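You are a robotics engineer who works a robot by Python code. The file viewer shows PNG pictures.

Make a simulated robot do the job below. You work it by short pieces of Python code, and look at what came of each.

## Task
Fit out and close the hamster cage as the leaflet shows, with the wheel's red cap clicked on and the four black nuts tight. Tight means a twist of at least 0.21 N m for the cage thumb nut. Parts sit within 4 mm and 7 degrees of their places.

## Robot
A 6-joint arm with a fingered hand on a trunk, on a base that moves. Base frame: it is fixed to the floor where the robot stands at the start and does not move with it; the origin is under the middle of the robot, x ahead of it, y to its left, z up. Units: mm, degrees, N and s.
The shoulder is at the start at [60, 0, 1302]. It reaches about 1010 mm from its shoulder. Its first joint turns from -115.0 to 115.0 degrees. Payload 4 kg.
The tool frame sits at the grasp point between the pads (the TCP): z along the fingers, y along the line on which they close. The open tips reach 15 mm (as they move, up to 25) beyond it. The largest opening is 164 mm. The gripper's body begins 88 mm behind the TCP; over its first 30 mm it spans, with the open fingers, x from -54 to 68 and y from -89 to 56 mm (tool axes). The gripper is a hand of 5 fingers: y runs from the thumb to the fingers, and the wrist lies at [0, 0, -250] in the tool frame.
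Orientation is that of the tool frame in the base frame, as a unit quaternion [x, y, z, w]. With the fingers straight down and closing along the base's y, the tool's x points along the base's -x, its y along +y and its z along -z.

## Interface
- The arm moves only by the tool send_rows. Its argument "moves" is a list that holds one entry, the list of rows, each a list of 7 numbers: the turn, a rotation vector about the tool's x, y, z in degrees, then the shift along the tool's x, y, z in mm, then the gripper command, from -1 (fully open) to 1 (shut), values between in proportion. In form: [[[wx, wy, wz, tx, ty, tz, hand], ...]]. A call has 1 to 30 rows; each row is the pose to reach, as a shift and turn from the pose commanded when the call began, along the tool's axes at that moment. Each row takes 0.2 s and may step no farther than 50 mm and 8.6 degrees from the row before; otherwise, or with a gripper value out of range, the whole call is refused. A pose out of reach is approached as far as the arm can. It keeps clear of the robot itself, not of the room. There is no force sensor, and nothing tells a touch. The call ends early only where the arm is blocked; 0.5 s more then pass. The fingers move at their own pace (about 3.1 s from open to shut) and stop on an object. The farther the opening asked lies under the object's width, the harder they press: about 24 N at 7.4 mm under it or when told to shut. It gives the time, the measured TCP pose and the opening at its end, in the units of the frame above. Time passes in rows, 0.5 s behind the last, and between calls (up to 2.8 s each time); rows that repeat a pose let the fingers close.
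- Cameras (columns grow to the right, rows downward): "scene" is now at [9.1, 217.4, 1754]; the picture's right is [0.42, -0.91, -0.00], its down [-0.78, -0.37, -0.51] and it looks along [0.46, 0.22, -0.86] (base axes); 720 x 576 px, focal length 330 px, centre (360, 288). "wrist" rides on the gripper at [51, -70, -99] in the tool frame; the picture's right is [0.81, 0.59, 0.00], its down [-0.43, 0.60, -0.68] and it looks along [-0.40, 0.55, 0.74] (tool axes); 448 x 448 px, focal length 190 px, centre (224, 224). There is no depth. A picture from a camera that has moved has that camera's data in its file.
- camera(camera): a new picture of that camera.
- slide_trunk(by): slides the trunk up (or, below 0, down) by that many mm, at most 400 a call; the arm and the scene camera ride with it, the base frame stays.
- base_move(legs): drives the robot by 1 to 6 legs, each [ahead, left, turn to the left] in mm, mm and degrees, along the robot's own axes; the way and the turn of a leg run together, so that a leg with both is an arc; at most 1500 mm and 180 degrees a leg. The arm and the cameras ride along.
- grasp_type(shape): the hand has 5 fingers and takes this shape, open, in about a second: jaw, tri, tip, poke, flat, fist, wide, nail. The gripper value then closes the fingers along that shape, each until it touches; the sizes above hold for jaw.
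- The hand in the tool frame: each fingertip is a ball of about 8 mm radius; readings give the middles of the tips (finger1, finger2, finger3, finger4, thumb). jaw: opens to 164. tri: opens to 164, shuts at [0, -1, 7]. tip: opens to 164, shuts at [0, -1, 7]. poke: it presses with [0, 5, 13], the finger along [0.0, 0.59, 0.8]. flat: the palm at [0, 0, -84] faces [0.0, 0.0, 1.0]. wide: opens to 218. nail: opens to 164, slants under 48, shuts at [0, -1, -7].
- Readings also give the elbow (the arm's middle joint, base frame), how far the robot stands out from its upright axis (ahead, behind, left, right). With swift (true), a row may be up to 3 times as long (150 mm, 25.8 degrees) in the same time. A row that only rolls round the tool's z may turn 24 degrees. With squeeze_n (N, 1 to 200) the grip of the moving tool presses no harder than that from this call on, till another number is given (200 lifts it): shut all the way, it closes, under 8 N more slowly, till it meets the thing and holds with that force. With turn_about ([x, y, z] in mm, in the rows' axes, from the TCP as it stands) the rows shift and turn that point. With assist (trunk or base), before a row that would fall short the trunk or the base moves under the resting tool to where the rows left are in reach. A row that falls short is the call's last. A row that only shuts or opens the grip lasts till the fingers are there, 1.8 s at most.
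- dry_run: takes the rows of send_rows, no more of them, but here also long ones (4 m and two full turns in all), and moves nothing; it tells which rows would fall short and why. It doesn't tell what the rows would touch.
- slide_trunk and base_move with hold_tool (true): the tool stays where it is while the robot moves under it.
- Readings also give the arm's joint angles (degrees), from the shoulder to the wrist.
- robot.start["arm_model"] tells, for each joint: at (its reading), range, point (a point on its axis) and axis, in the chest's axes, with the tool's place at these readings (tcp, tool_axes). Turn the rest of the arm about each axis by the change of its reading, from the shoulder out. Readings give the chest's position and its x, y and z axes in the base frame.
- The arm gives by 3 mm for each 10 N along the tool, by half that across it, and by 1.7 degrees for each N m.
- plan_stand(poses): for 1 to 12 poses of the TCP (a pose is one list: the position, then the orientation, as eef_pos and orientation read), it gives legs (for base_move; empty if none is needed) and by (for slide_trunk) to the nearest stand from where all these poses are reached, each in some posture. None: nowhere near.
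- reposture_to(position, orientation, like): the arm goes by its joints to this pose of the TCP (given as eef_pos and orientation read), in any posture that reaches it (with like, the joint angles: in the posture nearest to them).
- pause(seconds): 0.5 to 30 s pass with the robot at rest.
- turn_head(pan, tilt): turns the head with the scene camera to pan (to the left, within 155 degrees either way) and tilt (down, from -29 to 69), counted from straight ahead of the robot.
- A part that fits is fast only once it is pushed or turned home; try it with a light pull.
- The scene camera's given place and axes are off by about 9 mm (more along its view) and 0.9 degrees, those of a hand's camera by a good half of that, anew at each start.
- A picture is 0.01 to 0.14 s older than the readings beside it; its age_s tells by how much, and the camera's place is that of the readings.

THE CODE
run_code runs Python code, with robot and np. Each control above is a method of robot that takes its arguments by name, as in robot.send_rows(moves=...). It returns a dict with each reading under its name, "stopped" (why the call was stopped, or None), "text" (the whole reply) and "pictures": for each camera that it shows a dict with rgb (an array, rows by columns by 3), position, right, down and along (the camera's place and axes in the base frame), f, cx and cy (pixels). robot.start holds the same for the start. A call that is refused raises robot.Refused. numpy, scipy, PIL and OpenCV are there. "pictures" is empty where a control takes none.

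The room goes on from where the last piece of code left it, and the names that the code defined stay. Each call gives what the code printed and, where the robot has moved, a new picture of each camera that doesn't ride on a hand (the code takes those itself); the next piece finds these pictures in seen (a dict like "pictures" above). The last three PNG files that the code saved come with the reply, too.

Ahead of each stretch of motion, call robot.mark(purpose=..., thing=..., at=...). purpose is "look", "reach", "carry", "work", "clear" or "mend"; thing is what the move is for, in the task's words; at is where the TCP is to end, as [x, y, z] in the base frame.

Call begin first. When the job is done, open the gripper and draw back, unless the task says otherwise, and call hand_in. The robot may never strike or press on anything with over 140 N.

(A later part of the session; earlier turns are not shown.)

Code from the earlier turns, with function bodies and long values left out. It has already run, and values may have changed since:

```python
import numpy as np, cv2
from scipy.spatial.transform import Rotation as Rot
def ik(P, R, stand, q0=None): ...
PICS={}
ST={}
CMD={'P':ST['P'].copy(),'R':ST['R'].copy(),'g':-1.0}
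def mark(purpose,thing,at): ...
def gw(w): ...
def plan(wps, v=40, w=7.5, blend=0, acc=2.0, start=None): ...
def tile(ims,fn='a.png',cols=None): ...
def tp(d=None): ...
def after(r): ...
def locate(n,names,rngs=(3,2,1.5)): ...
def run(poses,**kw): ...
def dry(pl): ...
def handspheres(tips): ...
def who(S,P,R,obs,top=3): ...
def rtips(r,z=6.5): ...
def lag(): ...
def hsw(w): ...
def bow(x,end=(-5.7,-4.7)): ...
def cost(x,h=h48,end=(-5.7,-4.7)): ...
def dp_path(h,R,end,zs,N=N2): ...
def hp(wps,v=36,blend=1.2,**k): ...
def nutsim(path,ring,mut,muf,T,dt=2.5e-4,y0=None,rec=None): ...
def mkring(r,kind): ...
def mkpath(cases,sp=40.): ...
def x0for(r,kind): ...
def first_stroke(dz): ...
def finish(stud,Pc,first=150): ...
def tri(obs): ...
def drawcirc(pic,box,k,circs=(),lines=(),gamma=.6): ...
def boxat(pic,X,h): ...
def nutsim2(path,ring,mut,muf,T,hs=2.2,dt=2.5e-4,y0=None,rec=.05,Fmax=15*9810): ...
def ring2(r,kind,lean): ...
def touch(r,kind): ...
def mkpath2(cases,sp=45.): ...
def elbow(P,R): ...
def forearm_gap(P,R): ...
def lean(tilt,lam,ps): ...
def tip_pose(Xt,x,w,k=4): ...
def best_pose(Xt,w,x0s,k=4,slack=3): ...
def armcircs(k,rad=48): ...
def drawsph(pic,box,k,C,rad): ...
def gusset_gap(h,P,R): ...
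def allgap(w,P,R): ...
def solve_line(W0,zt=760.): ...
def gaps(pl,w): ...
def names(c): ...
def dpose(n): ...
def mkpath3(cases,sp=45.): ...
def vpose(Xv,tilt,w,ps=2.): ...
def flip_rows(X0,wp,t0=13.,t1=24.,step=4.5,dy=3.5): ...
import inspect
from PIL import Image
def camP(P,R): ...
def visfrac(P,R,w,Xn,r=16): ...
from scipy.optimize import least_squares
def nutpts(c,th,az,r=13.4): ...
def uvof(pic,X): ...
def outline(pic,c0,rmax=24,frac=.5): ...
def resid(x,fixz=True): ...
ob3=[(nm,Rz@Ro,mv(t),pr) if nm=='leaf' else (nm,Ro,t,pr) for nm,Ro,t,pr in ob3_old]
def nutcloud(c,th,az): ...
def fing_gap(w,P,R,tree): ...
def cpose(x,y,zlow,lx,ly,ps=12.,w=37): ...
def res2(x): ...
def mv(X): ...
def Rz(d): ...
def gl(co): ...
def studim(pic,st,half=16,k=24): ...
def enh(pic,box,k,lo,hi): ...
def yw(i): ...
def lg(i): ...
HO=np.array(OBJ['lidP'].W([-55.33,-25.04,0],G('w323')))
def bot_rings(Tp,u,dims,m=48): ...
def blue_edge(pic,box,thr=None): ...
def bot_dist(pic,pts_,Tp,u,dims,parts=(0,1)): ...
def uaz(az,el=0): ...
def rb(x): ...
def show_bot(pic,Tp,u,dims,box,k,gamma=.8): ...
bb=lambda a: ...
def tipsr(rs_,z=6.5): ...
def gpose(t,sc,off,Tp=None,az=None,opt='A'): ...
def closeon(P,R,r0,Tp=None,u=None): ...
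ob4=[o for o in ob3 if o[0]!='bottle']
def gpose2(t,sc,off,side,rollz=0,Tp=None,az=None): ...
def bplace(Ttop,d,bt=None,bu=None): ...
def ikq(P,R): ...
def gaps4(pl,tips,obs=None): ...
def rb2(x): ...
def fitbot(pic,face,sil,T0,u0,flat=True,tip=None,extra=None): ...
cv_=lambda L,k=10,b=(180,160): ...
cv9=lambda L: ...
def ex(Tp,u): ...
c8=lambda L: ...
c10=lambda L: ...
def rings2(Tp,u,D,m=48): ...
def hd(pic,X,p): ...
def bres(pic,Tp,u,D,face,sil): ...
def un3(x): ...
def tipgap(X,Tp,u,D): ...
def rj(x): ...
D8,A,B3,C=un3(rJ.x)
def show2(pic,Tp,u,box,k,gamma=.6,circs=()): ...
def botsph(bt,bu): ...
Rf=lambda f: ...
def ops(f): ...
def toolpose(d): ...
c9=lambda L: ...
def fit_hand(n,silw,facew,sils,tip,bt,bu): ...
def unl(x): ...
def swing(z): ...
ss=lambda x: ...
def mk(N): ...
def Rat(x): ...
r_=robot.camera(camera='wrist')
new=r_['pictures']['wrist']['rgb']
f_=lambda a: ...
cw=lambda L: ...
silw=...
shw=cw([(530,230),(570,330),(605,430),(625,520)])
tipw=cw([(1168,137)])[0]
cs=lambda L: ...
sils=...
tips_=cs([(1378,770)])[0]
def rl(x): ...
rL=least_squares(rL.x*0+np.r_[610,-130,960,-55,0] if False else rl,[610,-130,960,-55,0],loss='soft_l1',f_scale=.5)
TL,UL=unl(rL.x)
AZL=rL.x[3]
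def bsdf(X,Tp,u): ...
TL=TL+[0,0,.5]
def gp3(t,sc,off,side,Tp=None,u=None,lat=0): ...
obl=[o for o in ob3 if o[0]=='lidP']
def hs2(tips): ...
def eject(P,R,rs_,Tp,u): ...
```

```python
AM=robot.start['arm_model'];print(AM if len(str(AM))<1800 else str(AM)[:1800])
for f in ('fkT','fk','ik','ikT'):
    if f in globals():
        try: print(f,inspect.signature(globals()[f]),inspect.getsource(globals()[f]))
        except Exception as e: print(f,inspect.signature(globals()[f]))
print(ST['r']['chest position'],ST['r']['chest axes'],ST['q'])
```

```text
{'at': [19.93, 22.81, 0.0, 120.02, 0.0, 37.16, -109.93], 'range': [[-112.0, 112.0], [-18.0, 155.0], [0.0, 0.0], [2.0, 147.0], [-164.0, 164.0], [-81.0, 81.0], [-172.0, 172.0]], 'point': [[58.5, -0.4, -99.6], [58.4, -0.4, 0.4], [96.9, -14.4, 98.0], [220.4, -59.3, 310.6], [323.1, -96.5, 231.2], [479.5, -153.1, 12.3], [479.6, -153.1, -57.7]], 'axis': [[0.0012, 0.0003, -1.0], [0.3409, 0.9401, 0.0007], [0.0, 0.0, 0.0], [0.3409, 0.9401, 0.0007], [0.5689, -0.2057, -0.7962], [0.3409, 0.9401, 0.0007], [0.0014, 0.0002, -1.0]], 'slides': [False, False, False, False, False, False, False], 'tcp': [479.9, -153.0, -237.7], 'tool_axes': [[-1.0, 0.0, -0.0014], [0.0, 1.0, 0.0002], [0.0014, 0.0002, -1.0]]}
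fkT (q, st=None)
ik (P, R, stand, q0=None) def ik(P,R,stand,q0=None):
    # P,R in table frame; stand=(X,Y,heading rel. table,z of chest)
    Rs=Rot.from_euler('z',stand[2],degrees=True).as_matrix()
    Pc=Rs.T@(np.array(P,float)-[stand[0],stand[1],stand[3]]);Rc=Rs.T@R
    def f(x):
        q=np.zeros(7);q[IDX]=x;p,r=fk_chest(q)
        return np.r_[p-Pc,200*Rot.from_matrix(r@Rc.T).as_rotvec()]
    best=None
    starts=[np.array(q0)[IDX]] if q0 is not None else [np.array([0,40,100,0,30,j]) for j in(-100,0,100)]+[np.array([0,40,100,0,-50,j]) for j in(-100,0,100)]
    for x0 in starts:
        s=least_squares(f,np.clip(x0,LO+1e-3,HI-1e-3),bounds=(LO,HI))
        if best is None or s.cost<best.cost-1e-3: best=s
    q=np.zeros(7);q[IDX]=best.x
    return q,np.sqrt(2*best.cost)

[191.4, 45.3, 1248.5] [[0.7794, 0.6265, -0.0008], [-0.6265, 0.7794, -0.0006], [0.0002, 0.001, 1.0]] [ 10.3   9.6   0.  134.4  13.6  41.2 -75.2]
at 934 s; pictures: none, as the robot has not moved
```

```python
stand=lambda dz=0,dx=0,dy=0:(177.3+dx,-85.2+dy,-.2,1248.5+dz)
print(ik(ST['P'],ST['R'],stand(),ST['q']))
T_,SC,OFF,SIDE=14,31,2.5,16
PG,RG=gp3(T_,SC,OFF,SIDE);BT=RG.T@(TL-PG);BU=RG.T@UL
def bpose(Xs,s,el,d,bt=None,bu=None,side=0):
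    "axis point s at Xs; top end raised by el degrees and pointing away from azimuth d"
    bt=BT if bt is None else bt;bu=BU if bu is None else bu
    a=np.array([0,0,-1.]);a=a-(a@bu)*bu;a/=np.linalg.norm(a);A=np.c_[bu,a,np.cross(bu,a)]
    u=uaz(d+180,el);nn=uaz(d,90-el);nn=Rot.from_rotvec(np.radians(side)*u).apply(nn);Bm=np.c_[u,nn,np.cross(u,nn)];R=Bm@A.T
    return np.asarray(Xs,float)-R@(bt-s*bu),R
P_,R_=bpose(TL,0,3.1,AZL+180,side=SIDE);print((P_-PG).round(2),np.degrees(Rot.from_matrix(R_@RG.T).magnitude()).round(2))
for dz,dx,dy in [(0,0,0),(-50,0,0),(-100,0,0),(-150,0,0),(-200,0,0),(0,-120,0),(0,0,-100)]:
    o=[]
    for (P,R),q0 in [((PG,RG),[16,20,0,135,40,30,-165]),((PG-50*RG[:,2],RG),[16,15,0,135,40,30,-165]),(bpose(HO-[0,0,13],85.5,78,124),[-38,35,0,135,-70,65,-30])]:
        q,e=ik(P,R,stand(dz,dx,dy),q0);o.append((q[[0,1,3,4,5,6]].round().astype(int).tolist(),round(e,1)))
    print(dz,dx,dy,o)
```

```text
(array([ 10.2,   9.8,   0. , 134.2,  13.5,  41.4, -74.8]), np.float64(1.4758585425986962e-13))
[-0.  0. -0.] 0.03
0 0 0 [([14, 20, 137, 35, 28, -172], np.float64(15.5)), ([18, 12, 139, 32, 34, -172], np.float64(7.6)), ([-37, 40, 142, -88, 64, 2], np.float64(0.0))]
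-50 0 0 [([16, 12, 139, 34, 34, -172], np.float64(4.2)), ([20, 4, 139, 30, 41, -170], np.float64(0.0)), ([-37, 29, 145, -85, 64, -6], np.float64(0.0))]
-100 0 0 [([17, 4, 138, 30, 41, -167], np.float64(0.0)), ([20, -2, 137, 26, 49, -164], np.float64(0.0)), ([-37, 19, 147, -80, 66, -16], np.float64(2.9))]
-150 0 0 [([17, -3, 136, 26, 48, -162], np.float64(0.0)), ([20, -8, 134, 23, 56, -160], np.float64(0.0)), ([-37, 9, 147, -75, 68, -27], np.float64(6.6))]
-200 0 0 [([17, -8, 133, 23, 56, -157], np.float64(0.0)), ([20, -12, 130, 21, 64, -156], np.float64(0.0)), ([-37, -1, 147, -72, 71, -37], np.float64(4.8))]
0 -120 0 [([12, 31, 118, 36, 34, -170], np.float64(0.0)), ([14, 25, 119, 31, 39, -167], np.float64(0.0)), ([-26, 43, 126, -93, 63, -12], np.float64(0.0))]
0 0 -100 [([-1, 19, 140, 50, 22, -172], np.float64(5.9)), ([2, 10, 143, 42, 28, -167], np.float64(0.0)), ([-50, 42, 131, -71, 66, -7], np.float64(0.0))]
at 934 s; pictures: none, as the robot has not moved
```

```python
def lid_sdf(X,th=4.):
    dz=np.abs(X[:,2]-(936.86-th/2))-th/2;dr=17.7-np.hypot(X[:,0]-HO[0],X[:,1]-HO[1]);return np.hypot(np.maximum(dz,0),np.maximum(dr,0))+np.minimum(np.maximum(dz,dr),0)
def bot_cloud(Tp,u):
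    e1=np.cross(u,[.123,.321,.94]);e1/=np.linalg.norm(e1);e2=np.cross(u,e1);a=np.linspace(0,2*np.pi,36,endpoint=False);C=np.outer(np.cos(a),e1)+np.outer(np.sin(a),e2)
    pr=[(s,21.6) for s in np.arange(3.5,54,5)]+[(53.8,21.6)]+[(s,15.8) for s in np.arange(54,82.5,2)]+[(84,14.2),(85.5,12.7)]+[(s,3.5) for s in np.arange(86,123,3)]
    return np.vstack([Tp-s*u+r*C for s,r in pr])
def keys(bt,bu,tip0,d0=AZL+180,dend=104.):
    f=lambda x:d0+(dend-d0)*x
    K=[bpose(tip0+[3,-5,8],122.6,8,f(0),bt,bu,15),bpose(HO+[-22,32,17],122.6,24,f(.3),bt,bu,10),bpose(HO+[-4,9,8],122.6,44,f(.65),bt,bu,4),bpose(HO,108,62,f(.9),bt,bu,1),bpose(HO,92,75,f(1),bt,bu,0),bpose(HO,73,78,f(1),bt,bu,0)]
    return K
rsG,_=closeon(PG,RG,43,TL,UL);tG=tipsr(rsG-1.5,5)
K=keys(BT,BU,TL-122.6*UL)
def audit(pl,bt,bu,tips,st,q0,every=1):
    h=hs2(tips)
    for p in pl[::every]:
        q0,e=ik(p[0],p[1],st,q0);Tp,u=p[0]+p[1]@bt,p[1]@bu
        print(p[0].round().astype(int),'el %.0f'%np.degrees(np.arcsin(u[2])),q0[[0,1,3,4,5,6]].round().astype(int),'err %.1f'%e,'bottle-lid %.1f'%lid_sdf(bot_cloud(Tp,u)).min(),who(h,p[0],p[1],ob4,1))
plA=plan([(K[0][0],K[0][1],None,.45),(K[1][0],K[1][1],None),(K[2][0],K[2][1],None),(K[3][0],K[3][1],None),(K[4][0],K[4][1],None,.6),(K[5][0],K[5][1],None,.4)],v=14,w=6,blend=.8,start=(PG,RG,0.))
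audit([(PG,RG)]+plA,BT,BU,tG,stand(-100),[17,4,0,138,30,41,-167])
```

```text
[ 590 -108  966] el 3 [  17    4  138   30   41 -167] err 0.0 bottle-lid -0.2 [(('lidP', 0), 6.8)]
[ 590 -108  968] el 3 [  17    4  138   30   41 -167] err 0.0 bottle-lid 1.0 [(('lidP', 0), 8.3)]
[ 591 -109  972] el 5 [  16    2  139   28   40 -165] err 0.0 bottle-lid 4.9 [(('lidP', 0), 12.9)]
[ 592 -111  978] el 7 [  15    1  139   26   39 -163] err 0.0 bottle-lid 10.5 [(('lidP', 3), 16.0)]
[ 593 -115  983] el 10 [  14   -1  140   22   38 -158] err 0.0 bottle-lid 13.8 [(('lidP', 3), 19.2)]
[ 596 -123  989] el 14 [  12   -3  140   15   35 -149] err 0.0 bottle-lid 15.6 [(('lidP', 3), 22.7)]
[ 600 -133  994] el 19 [   9   -5  141    6   32 -138] err 0.0 bottle-lid 15.7 [(('lidP', 3), 29.5)]
[ 602 -140 1000] el 24 [   6   -6  142   -5   31 -124] err 0.0 bottle-lid 13.7 [(('lidP', 2), 35.0)]
[ 603 -144 1004] el 29 [   3   -7  142  -18   31 -108] err 0.0 bottle-lid 11.3 [(('lidP', 2), 34.0)]
[ 604 -146 1008] el 34 [ -1  -7 143 -29  33 -93] err 0.0 bottle-lid 9.0 [(('lidP', 2), 33.5)]
[ 604 -147 1012] el 39 [ -5  -6 143 -39  37 -80] err 0.0 bottle-lid 7.7 [(('lidP', 2), 33.5)]
[ 604 -147 1015] el 44 [ -9  -4 142 -47  41 -68] err 0.0 bottle-lid 9.0 [(('lidP', 2), 33.0)]
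[ 602 -143 1014] el 50 [-14  -2 142 -53  46 -58] err 0.0 bottle-lid 6.9 [(('lidP', 2), 30.7)]
[ 599 -137 1013] el 55 [-19   1 142 -57  52 -48] err 0.0 bottle-lid 6.5 [(('lidP', 2), 27.9)]
[ 596 -131 1011] el 60 [-23   5 141 -59  57 -41] err 0.0 bottle-lid 8.9 [(('lidP', 2), 25.4)]
[ 594 -125 1008] el 65 [-26   9 140 -60  62 -35] err 0.0 bottle-lid 11.2 [(('lidP', 2), 21.7)]
[ 592 -118 1004] el 69 [-29  13 139 -61  66 -30] err 0.0 bottle-lid 7.4 [(('lidP', 2), 18.4)]
[ 590 -111 1001] el 73 [-31  17 137 -61  69 -27] err 0.0 bottle-lid 4.7 [(('lidP', 2), 16.5)]
[ 589 -107  996] el 76 [-33  20 136 -62  71 -24] err 0.0 bottle-lid 2.3 [(('lidP', 2), 15.8)]
[ 588 -105  991] el 76 [-33  21 136 -62  72 -23] err 0.0 bottle-lid 1.4 [(('lidP', 1), 12.7)]
[ 588 -103  986] el 77 [-34  23 135 -62  72 -22] err 0.0 bottle-lid 1.3 [(('lidP', 1), 7.3)]
[ 588 -102  983] el 78 [-34  24 135 -62  72 -21] err 0.0 bottle-lid 0.7 [(('lidP', 1), 3.3)]
[ 588 -102  981] el 78 [-34  24 135 -62  73 -20] err 0.0 bottle-lid 0.8 [(('lidP', 1), 2.0)]
at 934 s; pictures: none, as the robot has not moved
```

```python
mark('mend','water bottle',PG)
r_=robot.slide_trunk(by=-100,hold_tool=True);n=after(r_);print(r_['text'][:200])
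Ppre=PG-42*RG[:,2]
pl=plan([(Ppre,RG,gw(72))],v=14,w=7.5,acc=2.5);gaps4(pl,rtips(44));print([round((bsdf((p[1]@hsw(72)[:,:3].T).T+p[0],TL,UL)-hsw(72)[:,3]).min()) for p in pl]);print(dry(pl))
```

```text
pic 334 t 936.5 stopped None P [ 586.1 -110.4 1040. ] err [0.1 0.6 0. ] rot err [-0.2  0.   0.1] w 67.2 q [ 10.2  -2.3   0.  130.4  10.7  56.7 -70.7] chest [ 176.5  -85.3 1149.3]
time: 936.5
eef_pos: [524.5, 283.4, 1039.8]
orientation: [-0.026, 0.996, 0.051, -0.069]
gripper_width: 67.2
shape: jaw
fingertips: [[40.0, -12.9, 5.9], [24.3, 34.2, 7.0], [-24.9, 34.9, 6.0], [-40.6, -
min (('lidP', 3), 39.8) row 12 of 13 [64, 63, 62, 58, 55, 51, 48, 46, 43, 42, 41, 40, 40] fore 272
[41, 40, 38, 36, 35, 34, 30, 27, 25, 22, 21, 20, 20]
dry: ['every row is in reach']
True
at 936 s; pictures: scene
```

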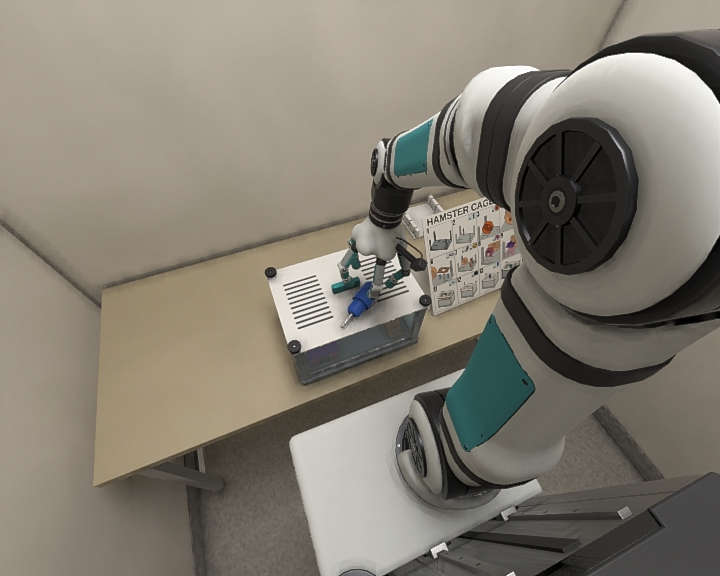

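```python
n=run(pl);locate(n,['lidP'],rngs=(3,2,1.5));Pw,Rw=tp('w%d'%n);print('located - wanted',(Pw-Ppre).round(1),Rot.from_matrix(Rw@RG.T).as_rotvec(degrees=True).round(1));print(np.round(ST['tips'],1))
tile([show2('w%d'%n,TL,UL,(170,130,290,240),8,.6,circs=[(HO,17.7)]),drawcirc('w%d'%n,(170,130,290,240),8,gamma=.6)],'a.png',2)
```

```text
pic 335 t 939.3 stopped None P [ 585.2 -120.8 1005.3] err [ 0.1  0.2 -0.6] rot err [0.  0.2 0.2] w 70.4 q [  19.1   -1.4    0.   137.3   26.7   47.2 -165.1] chest [ 176.4  -85.5 1149.3]
w335 dp [ 0.4  0.8 -0.5  0.  -0.  -0.2] sd [0.1 0.1 0.1] {'lidP': (971, 0.14)} tool [ 585.7 -119.9 1004.8]
located - wanted [ 0.5  1.1 -1.1] [ 0.   0.1 -0. ]
[[ 41.3 -13.4   5.9]
 [ 25.9  35.9   6.9]
 [-24.9  35.7   7.1]
 [-41.9 -12.5   7. ]
 [  0.  -43.    7.1]]
a.png [(960, 880), (960, 880)]
at 939 s; pictures: scene, a.png
```

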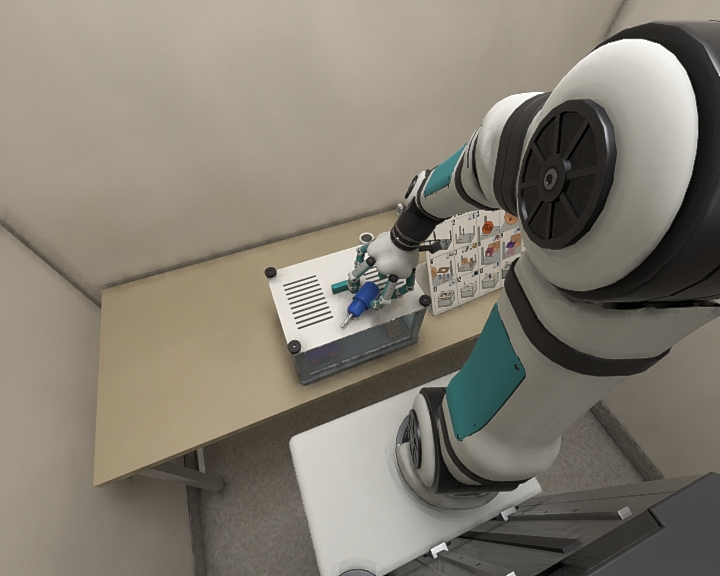

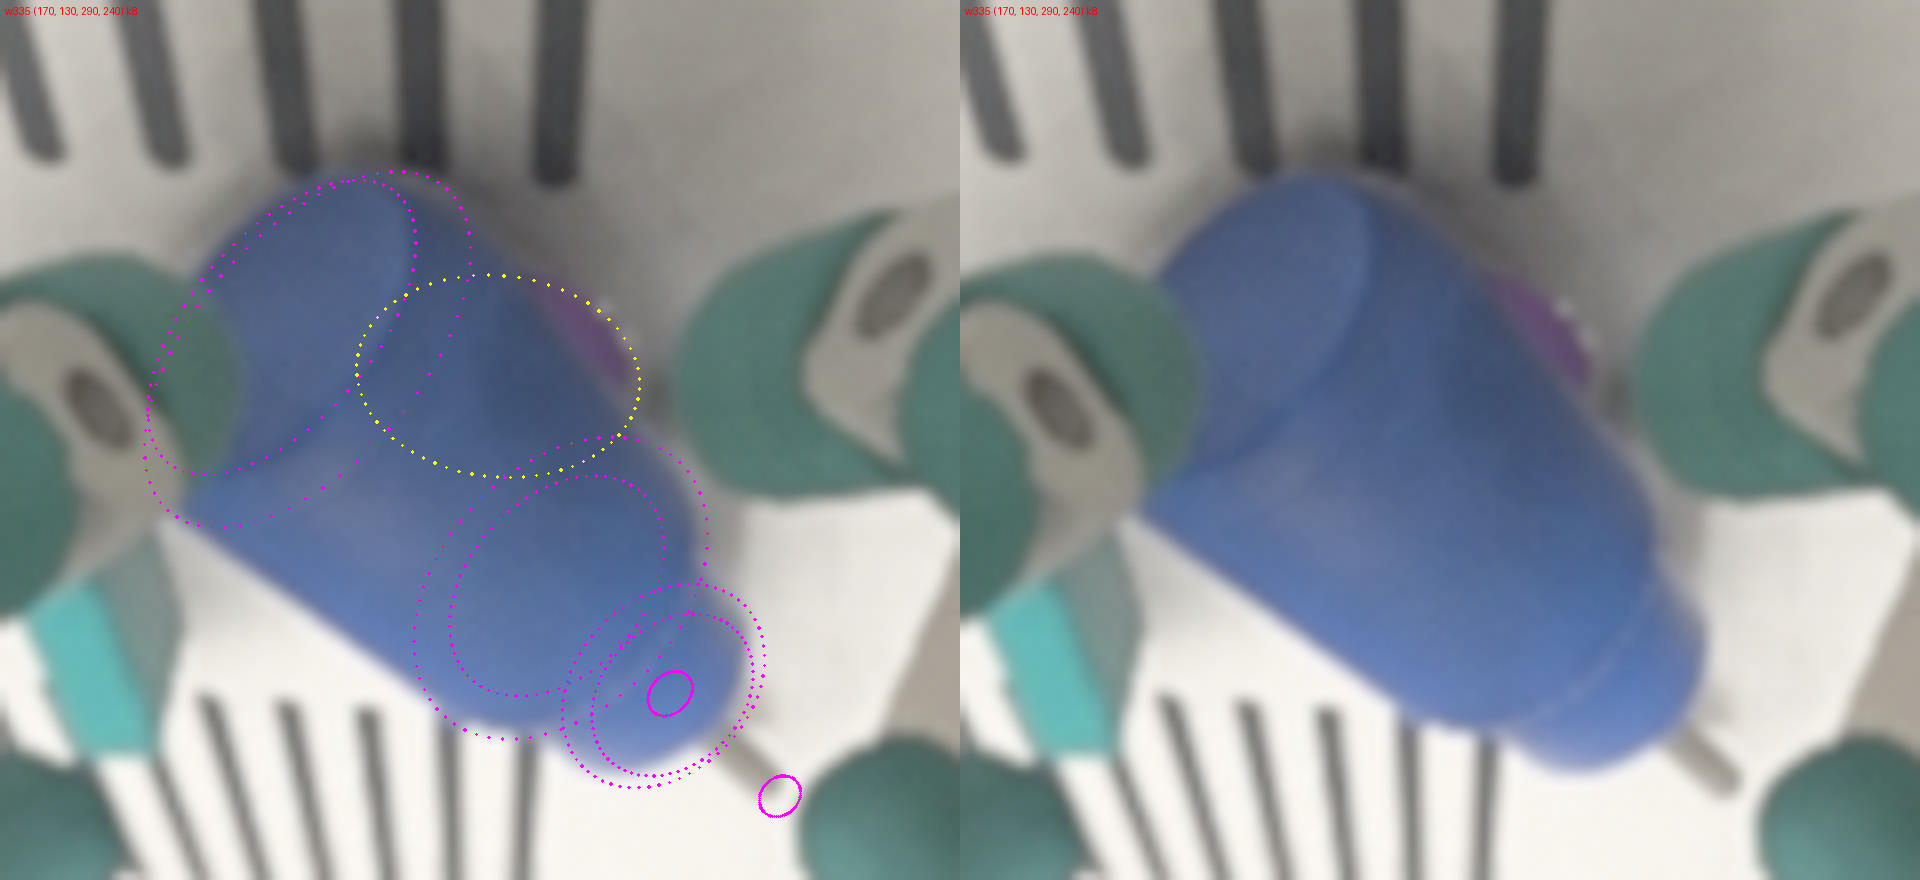

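```python
c8b=lambda L:(np.array(L)-[960,0])/8+[170,130]-.5
sil5=c8b([(1165,272),(1230,205),(1300,172),(1370,172),(1430,215),(1500,295),(1580,388),(1640,470),(1657,540),(1690,595),(1707,655),(1685,720),(1630,760),(1570,772),(1515,745),(1470,729),(1410,712),(1300,635),(1200,562),(1145,518)])
face5=c8b([(1320,178),(1360,205),(1370,260),(1350,330),(1310,390),(1250,445),(1200,468)]);sh5=c8b([(1650,590),(1620,645),(1575,692),(1530,718)]);tip5=c8b([(1727,783)])[0]
def rl2(x):
    Tp,u=unl(x);Rg=rings2(Tp,u,D8)
    return np.r_[.7*rl(x),bres('w335',Tp,u,D8,face5,sil5),hd('w335',Rg[0][96:],sh5),uvof('w335',Tp-D8[4]*u)[0]-tip5]
rL=least_squares(rl2,rL.x,loss='soft_l1',f_scale=.5);print(rL.x.round(1),np.abs(rL.fun).mean().round(2))
TL,UL=unl(rL.x);AZL=rL.x[3];print('bottle-lid',lid_sdf(bot_cloud(TL,UL)).min().round(1))
tile([show2('w335',TL,UL,(170,130,290,240),8,.6,circs=[(HO,17.7)]),show2('w333',TL,UL,(180,135,305,220),8,.6)],'a.png',2)
for off,side in [(2,16),(2.5,16),(3,16),(3,17)]:
    P,R=gp3(T_,SC,off,side);rs_,inf=closeon(P,R,43.3,TL,UL);print(off,side,who(hs2(rtips(43.3)),P,R,obl,3),'r',rs_,'fric',inf[:,1].round(0),'opengap',inf[:,4].round(1),'eject',eject(P,R,rs_,TL,UL))
```

```text
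[ 609.  -131.2  958.9  -56.4    4.4] 0.29
bottle-lid -0.9
a.png [(960, 880), (1000, 680)]
2 16 [(('lidP', 3), -0.8), (('lidP', 0), -0.3), (('lidP', 4), 6.3)] r [31.  38.3 38.3 31.  40. ] fric [18. 16. 16. 18. 14.] opengap [11.6  3.7  3.7 11.6  3. ] eject [-0.   0.1  0.1 -0.   0. ]
2.5 16 [(('lidP', 3), -0.4), (('lidP', 0), 0.2), (('lidP', 4), 6.8)] r [31.  38.3 38.3 31.  40. ] fric [18. 15. 15. 18. 14.] opengap [11.6  3.9  3.9 11.6  3. ] eject [0.  0.2 0.2 0.  0. ]
3 16 [(('lidP', 3), 0.1), (('lidP', 0), 0.7), (('lidP', 4), 7.3)] r [31. 38. 38. 31. 40.] fric [18. 14. 14. 18. 14.] opengap [11.6  4.1  4.1 11.6  3. ] eject [0.  0.2 0.2 0.  0. ]
3 17 [(('lidP', 0), 0.0), (('lidP', 3), 0.7), (('lidP', 4), 7.3)] r [31. 38. 38. 31. 40.] fric [18. 14. 14. 18. 14.] opengap [11.6  4.1  4.1 11.6  3. ] eject [0.  0.2 0.2 0.  0. ]
at 939 s; pictures: a.png
```

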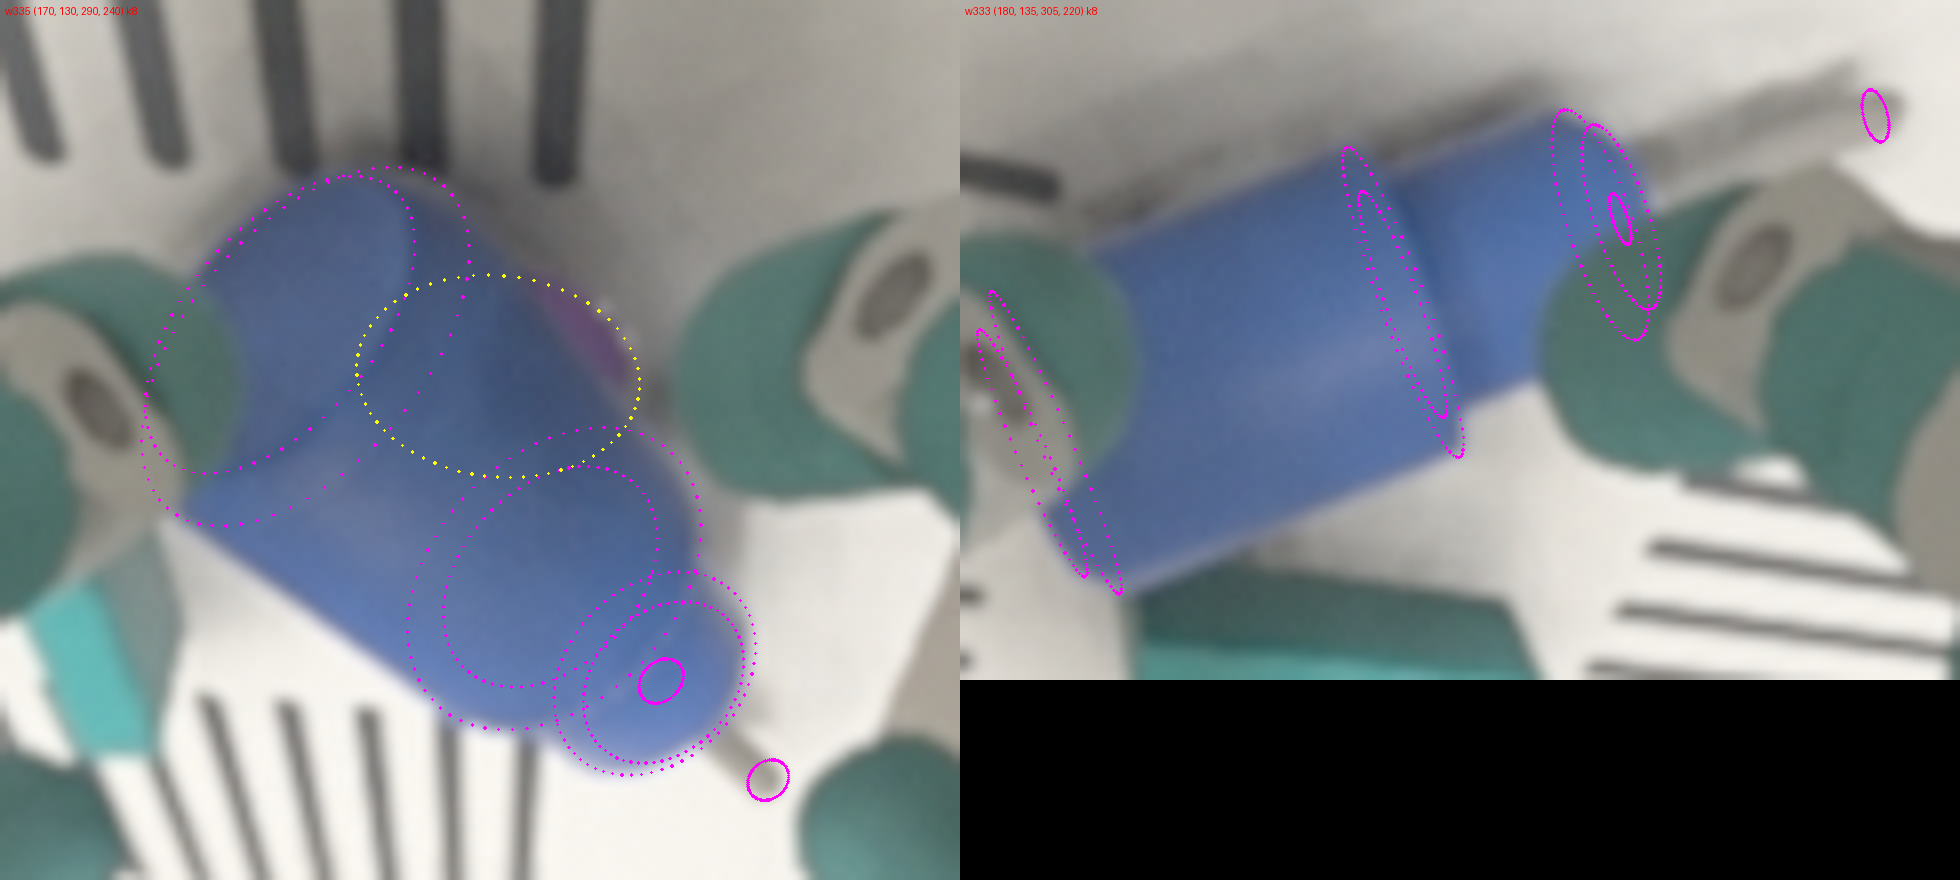

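```python
corr=CMD['P']-Pw
PG,RG=gp3(T_,SC,3,16.5)
pl=plan([(PG-20*RG[:,2]+corr,RG,None),(PG+corr*[1,1,.6],RG,None,.55)],v=9,blend=1);print(dry(pl))
n=run(pl);locate(n,['lidP'],rngs=(3,2,1.5));Pw,Rw=tp('w%d'%n);print('located - wanted',(Pw-PG).round(1),Rot.from_matrix(Rw@RG.T).as_rotvec(degrees=True).round(1));print(np.round(ST['tips'],1))
print(who(hs2(ST['tips']),Pw,Rw,obl,3));rs_,inf=closeon(Pw,Rw,43.3,TL,UL);print(inf.round(1).T,eject(Pw,Rw,rs_,TL,UL))
tile([show2('w%d'%n,TL,UL,(160,150,300,275),7,.6,circs=[(HO,17.7)]),drawcirc('s%d'%n,(335,272,400,337),13,gamma=.8)],'a.png',2)
```

```text
dry: ['every row is in reach']
True
pic 336 t 941.5 stopped None P [ 589.3 -109.3  966.9] err [-0.4 -0.6  0.7] rot err [ 0.1 -0.2  0.1] w 70.4 q [  16.7    3.     0.   139.7   31.3   38.7 -168.2] chest [ 176.2  -85.4 1149.3]
w336 dp [ 0.9 -0.  -0.5  0.   0.  -0. ] sd [0.  0.4 0.1] {'lidP': (926, 0.24)} tool [ 590.2 -109.4  966.4]
located - wanted [-0.  -1.7  0.9] [ 0.2 -0.2  0. ]
[[ 41.3 -13.4   5.9]
 [ 25.9  35.9   6.9]
 [-24.9  35.7   7.1]
 [-41.  -12.1   5.9]
 [  0.  -43.    7.1]]
[(('lidP', 0), 1.6), (('lidP', 3), 2.5), (('lidP', 4), 7.7)]
[[30.3 38.8 39.6 31.6 38.6]
 [19.1  5.   9.4 19.  14.1]
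 [20.5 60.  60.6 20.1 -7.8]
 [-8.4 -0.2 13.1  8.5 -4.7]
 [12.2  4.3  3.7 10.9  4.4]] [0.1 0.3 0.2 0.1 0. ]
a.png [(980, 875), (845, 845)]
at 942 s; pictures: scene, a.png
```

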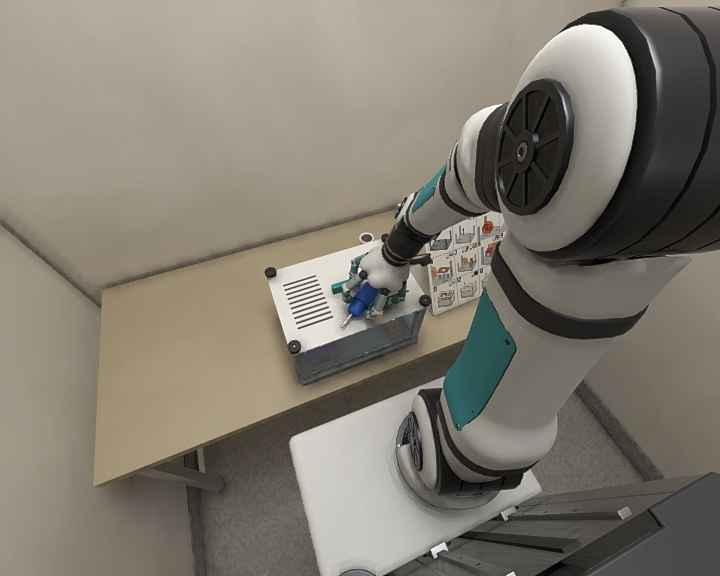

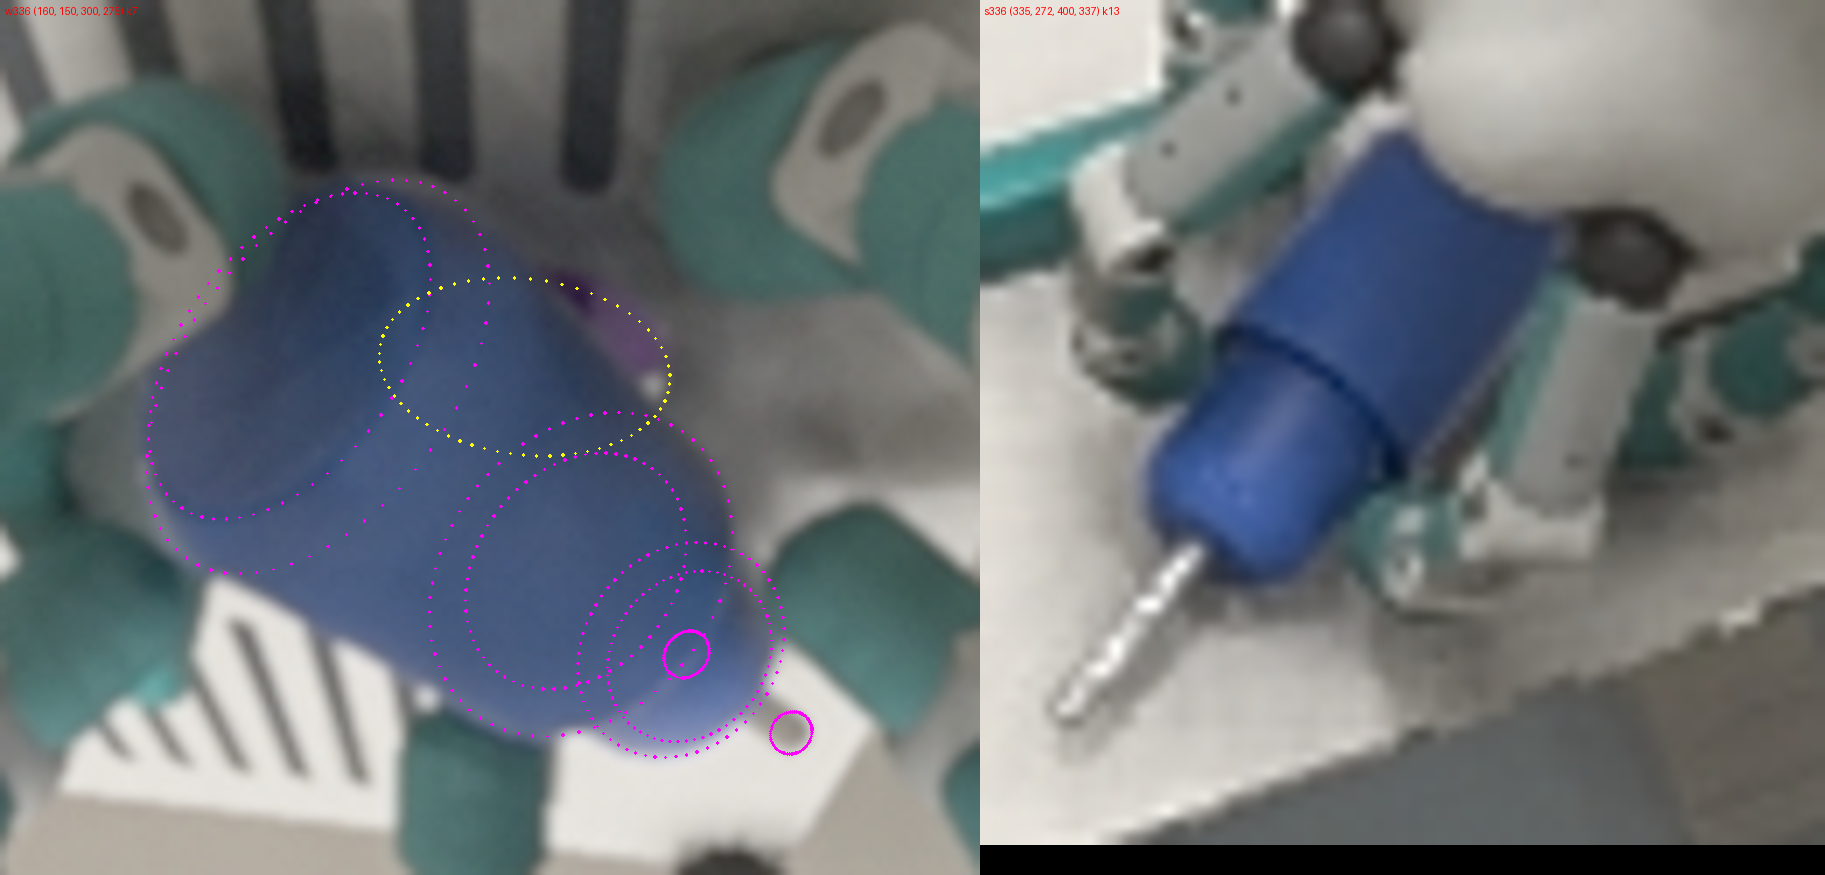

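```python
P0=CMD['P'].copy();R0=CMD['R'].copy()
P1=P0+[0,1.0,-1.6];P2=P0+[0,1.6,-3.0]
n=run([(P1,R0,gw(66)),(P2,R0,gw(61)),(P2,R0,gw(52)),(P2,R0,gw(37))],squeeze_n=10)
locate(n,['lidP'],rngs=(3,2,1.5));Pw,Rw=tp('w%d'%n);print('located - wanted',(Pw-PG).round(1));print(np.round(ST['tips'],1),np.hypot(*ST['tips'][:,:2].T).round(1),lag().round(0))
tW=(Rw@ST['tips'].T).T+Pw;nb=-Rw[:,2]-(-Rw[:,2]@UL)*UL;nb/=np.linalg.norm(nb);print('gap',bsdf(tW,TL,UL).round(1),'s',(-(tW-TL)@UL).round(1),'n',((tW-TL)@nb).round(1))
tile([show2('w%d'%n,TL,UL,(160,150,300,275),7,.6),drawcirc('s%d'%n,(335,272,400,337),13,gamma=.8)],'a.png',2)
Image.fromarray(drawcirc('w%d'%n,(170,165,285,270),9,gamma=.5)).save('b.png')
```

```text
pic 337 t 942.7 stopped None P [ 589.  -107.7  963.6] err [-0.7 -0.6  0.4] rot err [ 0.1 -0.1  0.1] w 61.4 q [  16.6    3.5    0.   139.9   31.6   38.1 -168.5] chest [ 176.3  -85.2 1149.3]
w337 dp [ 0.6  0.2 -0.8  0.  -0.  -0. ] sd [0.1 0.4 0.1] {'lidP': (889, 0.27)} tool [ 589.6 -107.6  962.7]
located - wanted [-0.6  0.1 -2.8]
[[ 26.7  -9.    2.4]
 [ 19.9  29.6   5.6]
 [-21.8  30.2   4.5]
 [-28.4  -9.1   3.6]
 [  0.5 -37.2   5.9]] [28.2 35.7 37.2 29.8 37.2] [-1.  2. -0. -0.  1.]
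gap [6.4 6.5 6.8 5.6 4.6] s [21.9 60.1 60.5 22.1 -4.6] n [ 2.3  8.5  9.7  1.1 -8. ]
a.png [(980, 875), (845, 845)]
at 943 s; pictures: scene, a.png, b.png
```

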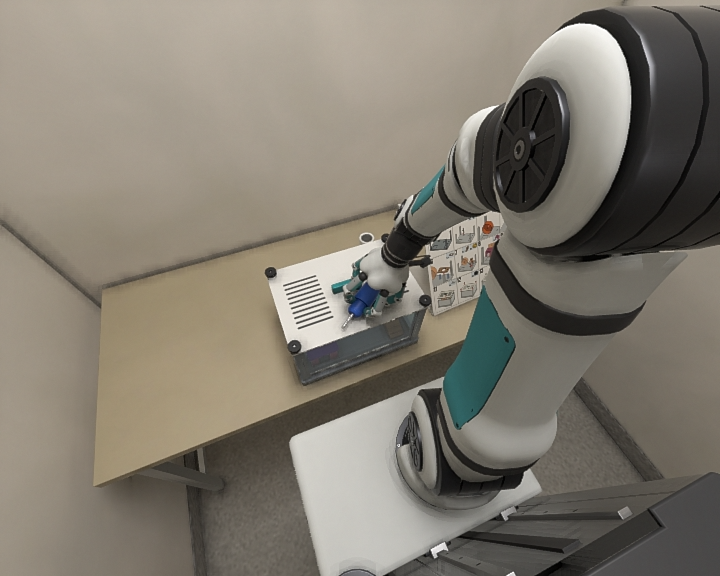

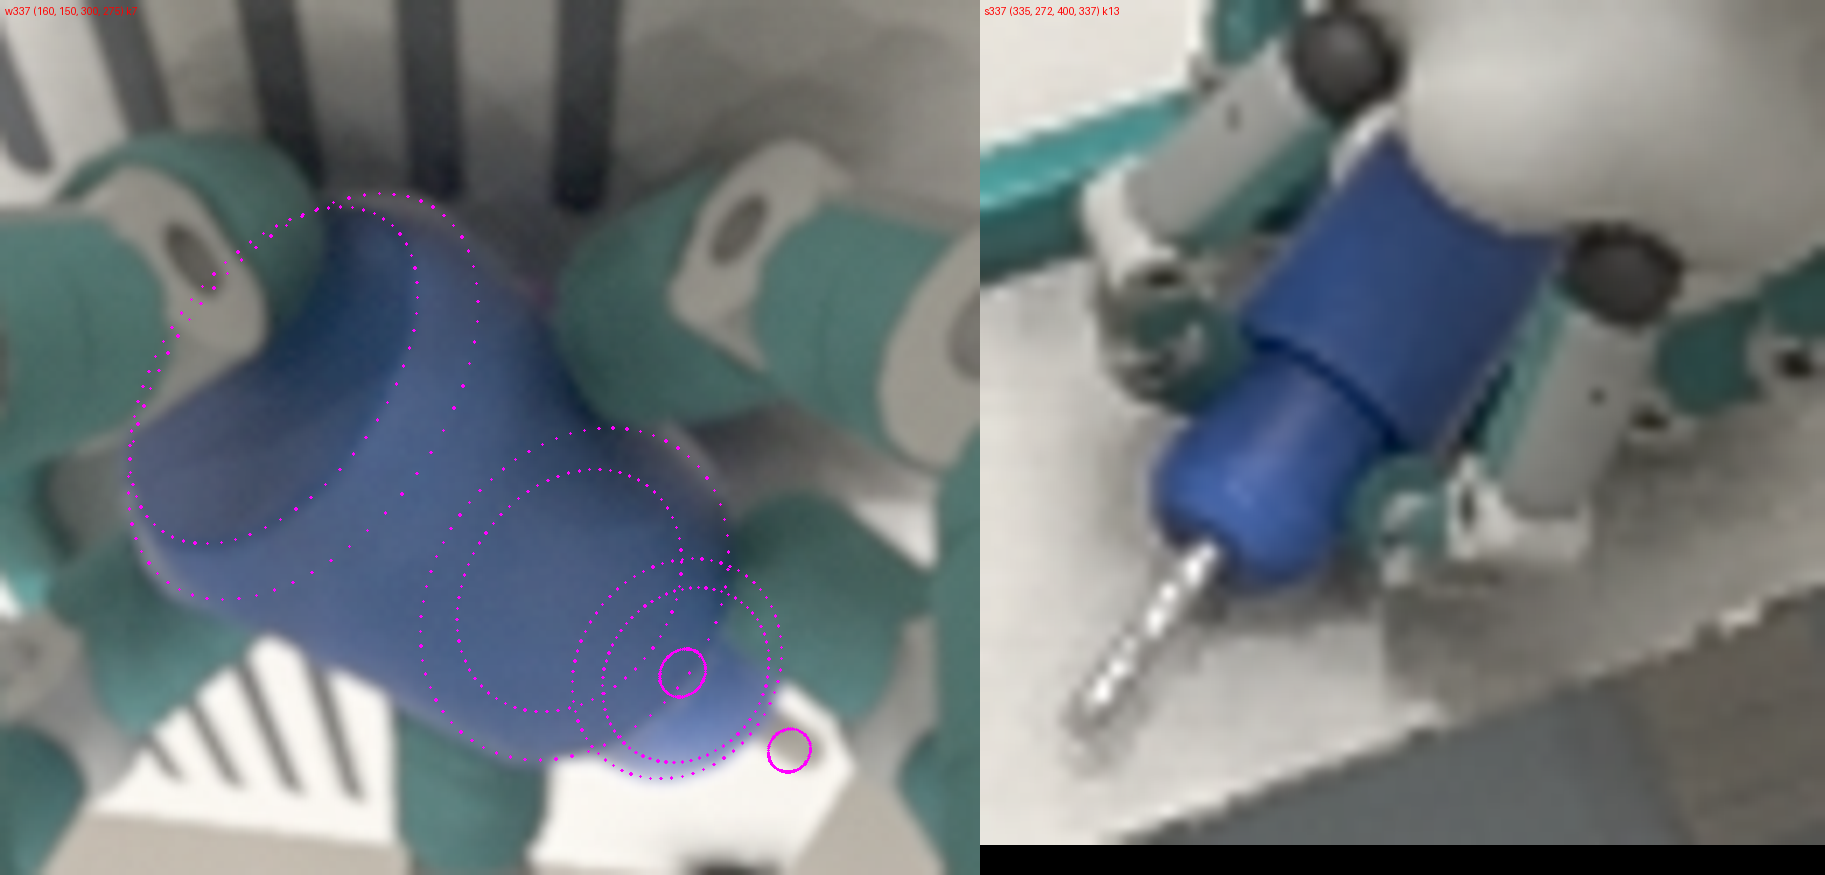

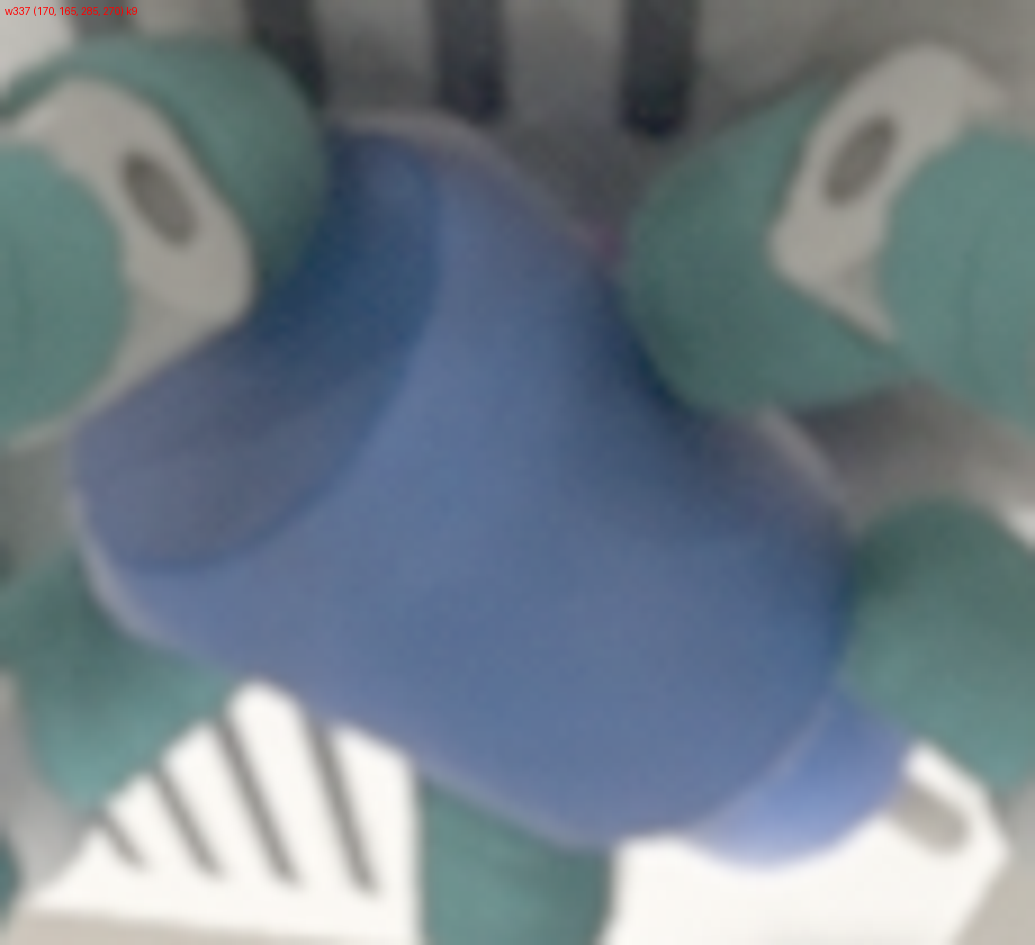

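```python
c9b=lambda L:np.array(L)/9+[170,165]-.5
def fit_hand2(n,sil,face,sh,tipw,bt,bu,tips=None):
    Pw,Rw=tp('w%d'%n);T0=Pw+Rw@bt;u0=Rw@bu;pc='w%d'%n;e1=np.cross(u0,Rw[:,0]);e1/=np.linalg.norm(e1);e2=np.cross(u0,e1)
    def un(x): u=u0+np.radians(x[3])*e1+np.radians(x[4])*e2;return T0+x[:3],u/np.linalg.norm(u)
    def r_(x):
        Tp,u=un(x);Rg=rings2(Tp,u,D8);o=[bres(pc,Tp,u,D8,face,sil),x[:3]*.15]
        if sh is not None: o.append(hd(pc,Rg[0][96:],sh))
        if tipw is not None: o.append(1.5*(uvof(pc,Tp-D8[4]*u)[0]-tipw))
        return np.concatenate(o)
    r=least_squares(r_,np.zeros(5),loss='soft_l1',f_scale=.5);Tp,u=un(r.x);tW=(Rw@np.array(PICS[pc]['tips']).T).T+Pw
    print('fit',r.x.round(1),'res %.2f'%np.abs(r.fun).mean(),'gaps',bsdf(tW,Tp,u).round(1));return Tp,u,Rw.T@(Tp-Pw),Rw.T@u
sil=c9b([(370,113),(440,115),(510,165),(580,235),(790,425),(840,500),(905,760),(865,830),(770,868),(700,848),(600,848),(520,820),(420,768),(330,720),(260,682),(130,628),(82,550),(70,470)])
face=c9b([(380,135),(425,165),(440,240),(425,330),(380,430),(310,510),(230,558),(160,572),(110,555)]);sh=c9b([(828,700),(785,770),(720,820)]);tipw=c9b([(945,826)])[0]
Tp,u,BT,BU=fit_hand2(337,sil,face,sh,tipw,Rw.T@(TL-Pw),Rw.T@UL);print(BT.round(1),BU.round(3),np.degrees(np.arccos(-BU[2])).round(1))
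tile([show2('w337',Tp,u,(170,165,285,270),8,.5)],'a.png')
corr=CMD['P']-Pw;print(corr.round(1))
d0=np.degrees(np.arctan2(u[1],u[0]))+180;K=keys(BT,BU,Tp-122.6*u,d0)
K[4]=bpose(HO,94,75,104,BT,BU,0)
plA=plan([(K[0][0]+corr,K[0][1],None,.45),(K[1][0]+corr,K[1][1],None),(K[2][0]+corr*.7,K[2][1],None),(K[3][0]+corr*.5,K[3][1],None),(K[4][0]+corr*.5,K[4][1],None,.7)],v=14,w=6,blend=.8)
audit(plA,BT,BU,ST['tips'],stand(-99.2),ST['q'],2);print(len(plA),dry(plA))
```

```text
fit [-0.3 -1.7  1.5 -0.2  1. ] res 0.30 gaps [5.2 4.8 8.  6.7 3.1]
[ -0.5 -31.8  -2.7] [-0.  -1.  -0.2] 75.7
a.png [(920, 840)]
[0.1 0.4 0.5]
[ 590 -108  965] el 5 [  16    3  140   30   38 -167] err 0.0 bottle-lid 1.9 [(('lidP', 4), 8.0)]
[ 592 -112  975] el 8 [  15    1  140   26   38 -161] err 0.0 bottle-lid 10.0 [(('lidP', 3), 14.2)]
[ 598 -127  987] el 17 [  11   -3  141   11   33 -143] err 0.0 bottle-lid 15.9 [(('lidP', 3), 22.6)]
[ 604 -142  998] el 27 [   5   -6  142  -12   30 -115] err 0.0 bottle-lid 12.8 [(('lidP', 2), 31.6)]
[ 605 -147 1007] el 37 [ -3  -6 143 -35  34 -84] err 0.0 bottle-lid 8.3 [(('lidP', 2), 30.2)]
[ 604 -146 1011] el 47 [-12  -2 142 -51  43 -60] err 0.0 bottle-lid 8.2 [(('lidP', 2), 28.6)]
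[ 598 -135 1008] el 58 [-21   4 141 -59  54 -42] err 0.0 bottle-lid 7.4 [(('lidP', 2), 23.2)]
[ 593 -120 1002] el 69 [-29  13 139 -62  65 -29] err 0.0 bottle-lid 8.7 [(('lidP', 2), 16.0)]
[ 590 -112  999] el 75 [-32  19 137 -62  71 -24] err 0.0 bottle-lid 6.2 [(('lidP', 2), 14.3)]
dry: ['every row is in reach']
17 True
at 943 s; pictures: scene, a.png
```

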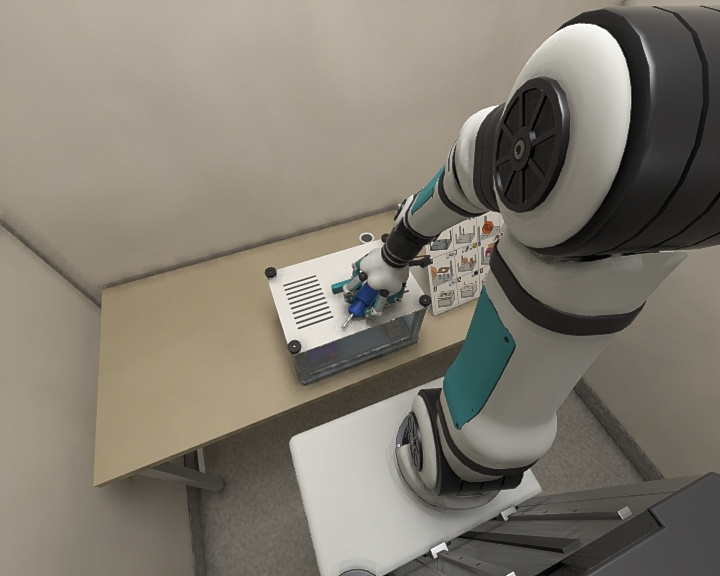

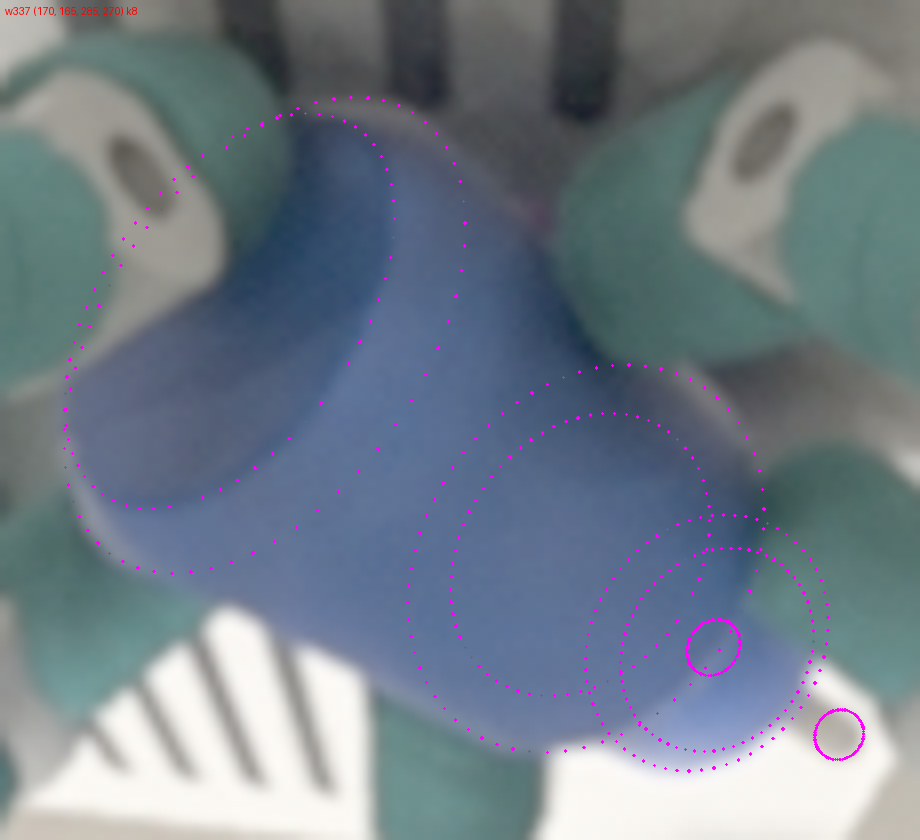

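```python
mark('carry','water bottle',K[5][0])
n=run(plA);locate(n,['lidP'],rngs=(3,2,1.5));Pw,Rw=tp('w%d'%n);print(np.round(ST['tips'],1),np.hypot(*ST['tips'][:,:2].T).round(1),lag().round(0))
Tp,u=Pw+Rw@BT,Rw@BU;print('axis at lid level - hole',(Tp-u*(Tp[2]-HO[2])/u[2]-HO).round(1),'s',((Tp[2]-HO[2])/u[2]).round(1))
tile([show2('w%d'%n,Tp,u,(170,165,295,280),8,.5,circs=[(HO,17.7)]),show2('s%d'%n,Tp,u,(335,265,395,330),14,.8,circs=[(HO,17.7)])],'a.png',2)
tile([drawcirc('w%d'%n,(170,165,295,280),9,gamma=.55),drawcirc('s%d'%n,(340,265,390,330),15,gamma=.8)],'b.png',2)
```

```text
pic 338 t 946.6 stopped None P [ 591.6 -111.3  997.8] err [ 1.4  0.4 -1.1] rot err [ 0.2 -0.   0.1] w 61.4 q [-31.8  18.6   0.  136.8 -62.   70.1 -24. ] chest [ 176.2  -84.1 1151. ]
w338 dp [ 0.2  0.4  0.   0.1 -0.  -0. ] sd [0.1 0.1 0.2] {'lidP': (237, 0.2)} tool [ 591.9 -110.9  997.8]
[[ 26.7  -9.    2.4]
 [ 19.9  29.6   5.6]
 [-22.2  28.4   4.8]
 [-29.6 -10.5   4.4]
 [  0.5 -37.2   5.9]] [28.2 35.7 36.  31.4 37.2] [-1.  2.  2.  2.  1.]
axis at lid level - hole [1.7 1.  0. ] s 93.2
a.png [(1000, 920), (840, 910)]
b.png [(1125, 1035), (750, 975)]
at 947 s; pictures: scene, a.png, b.png
```

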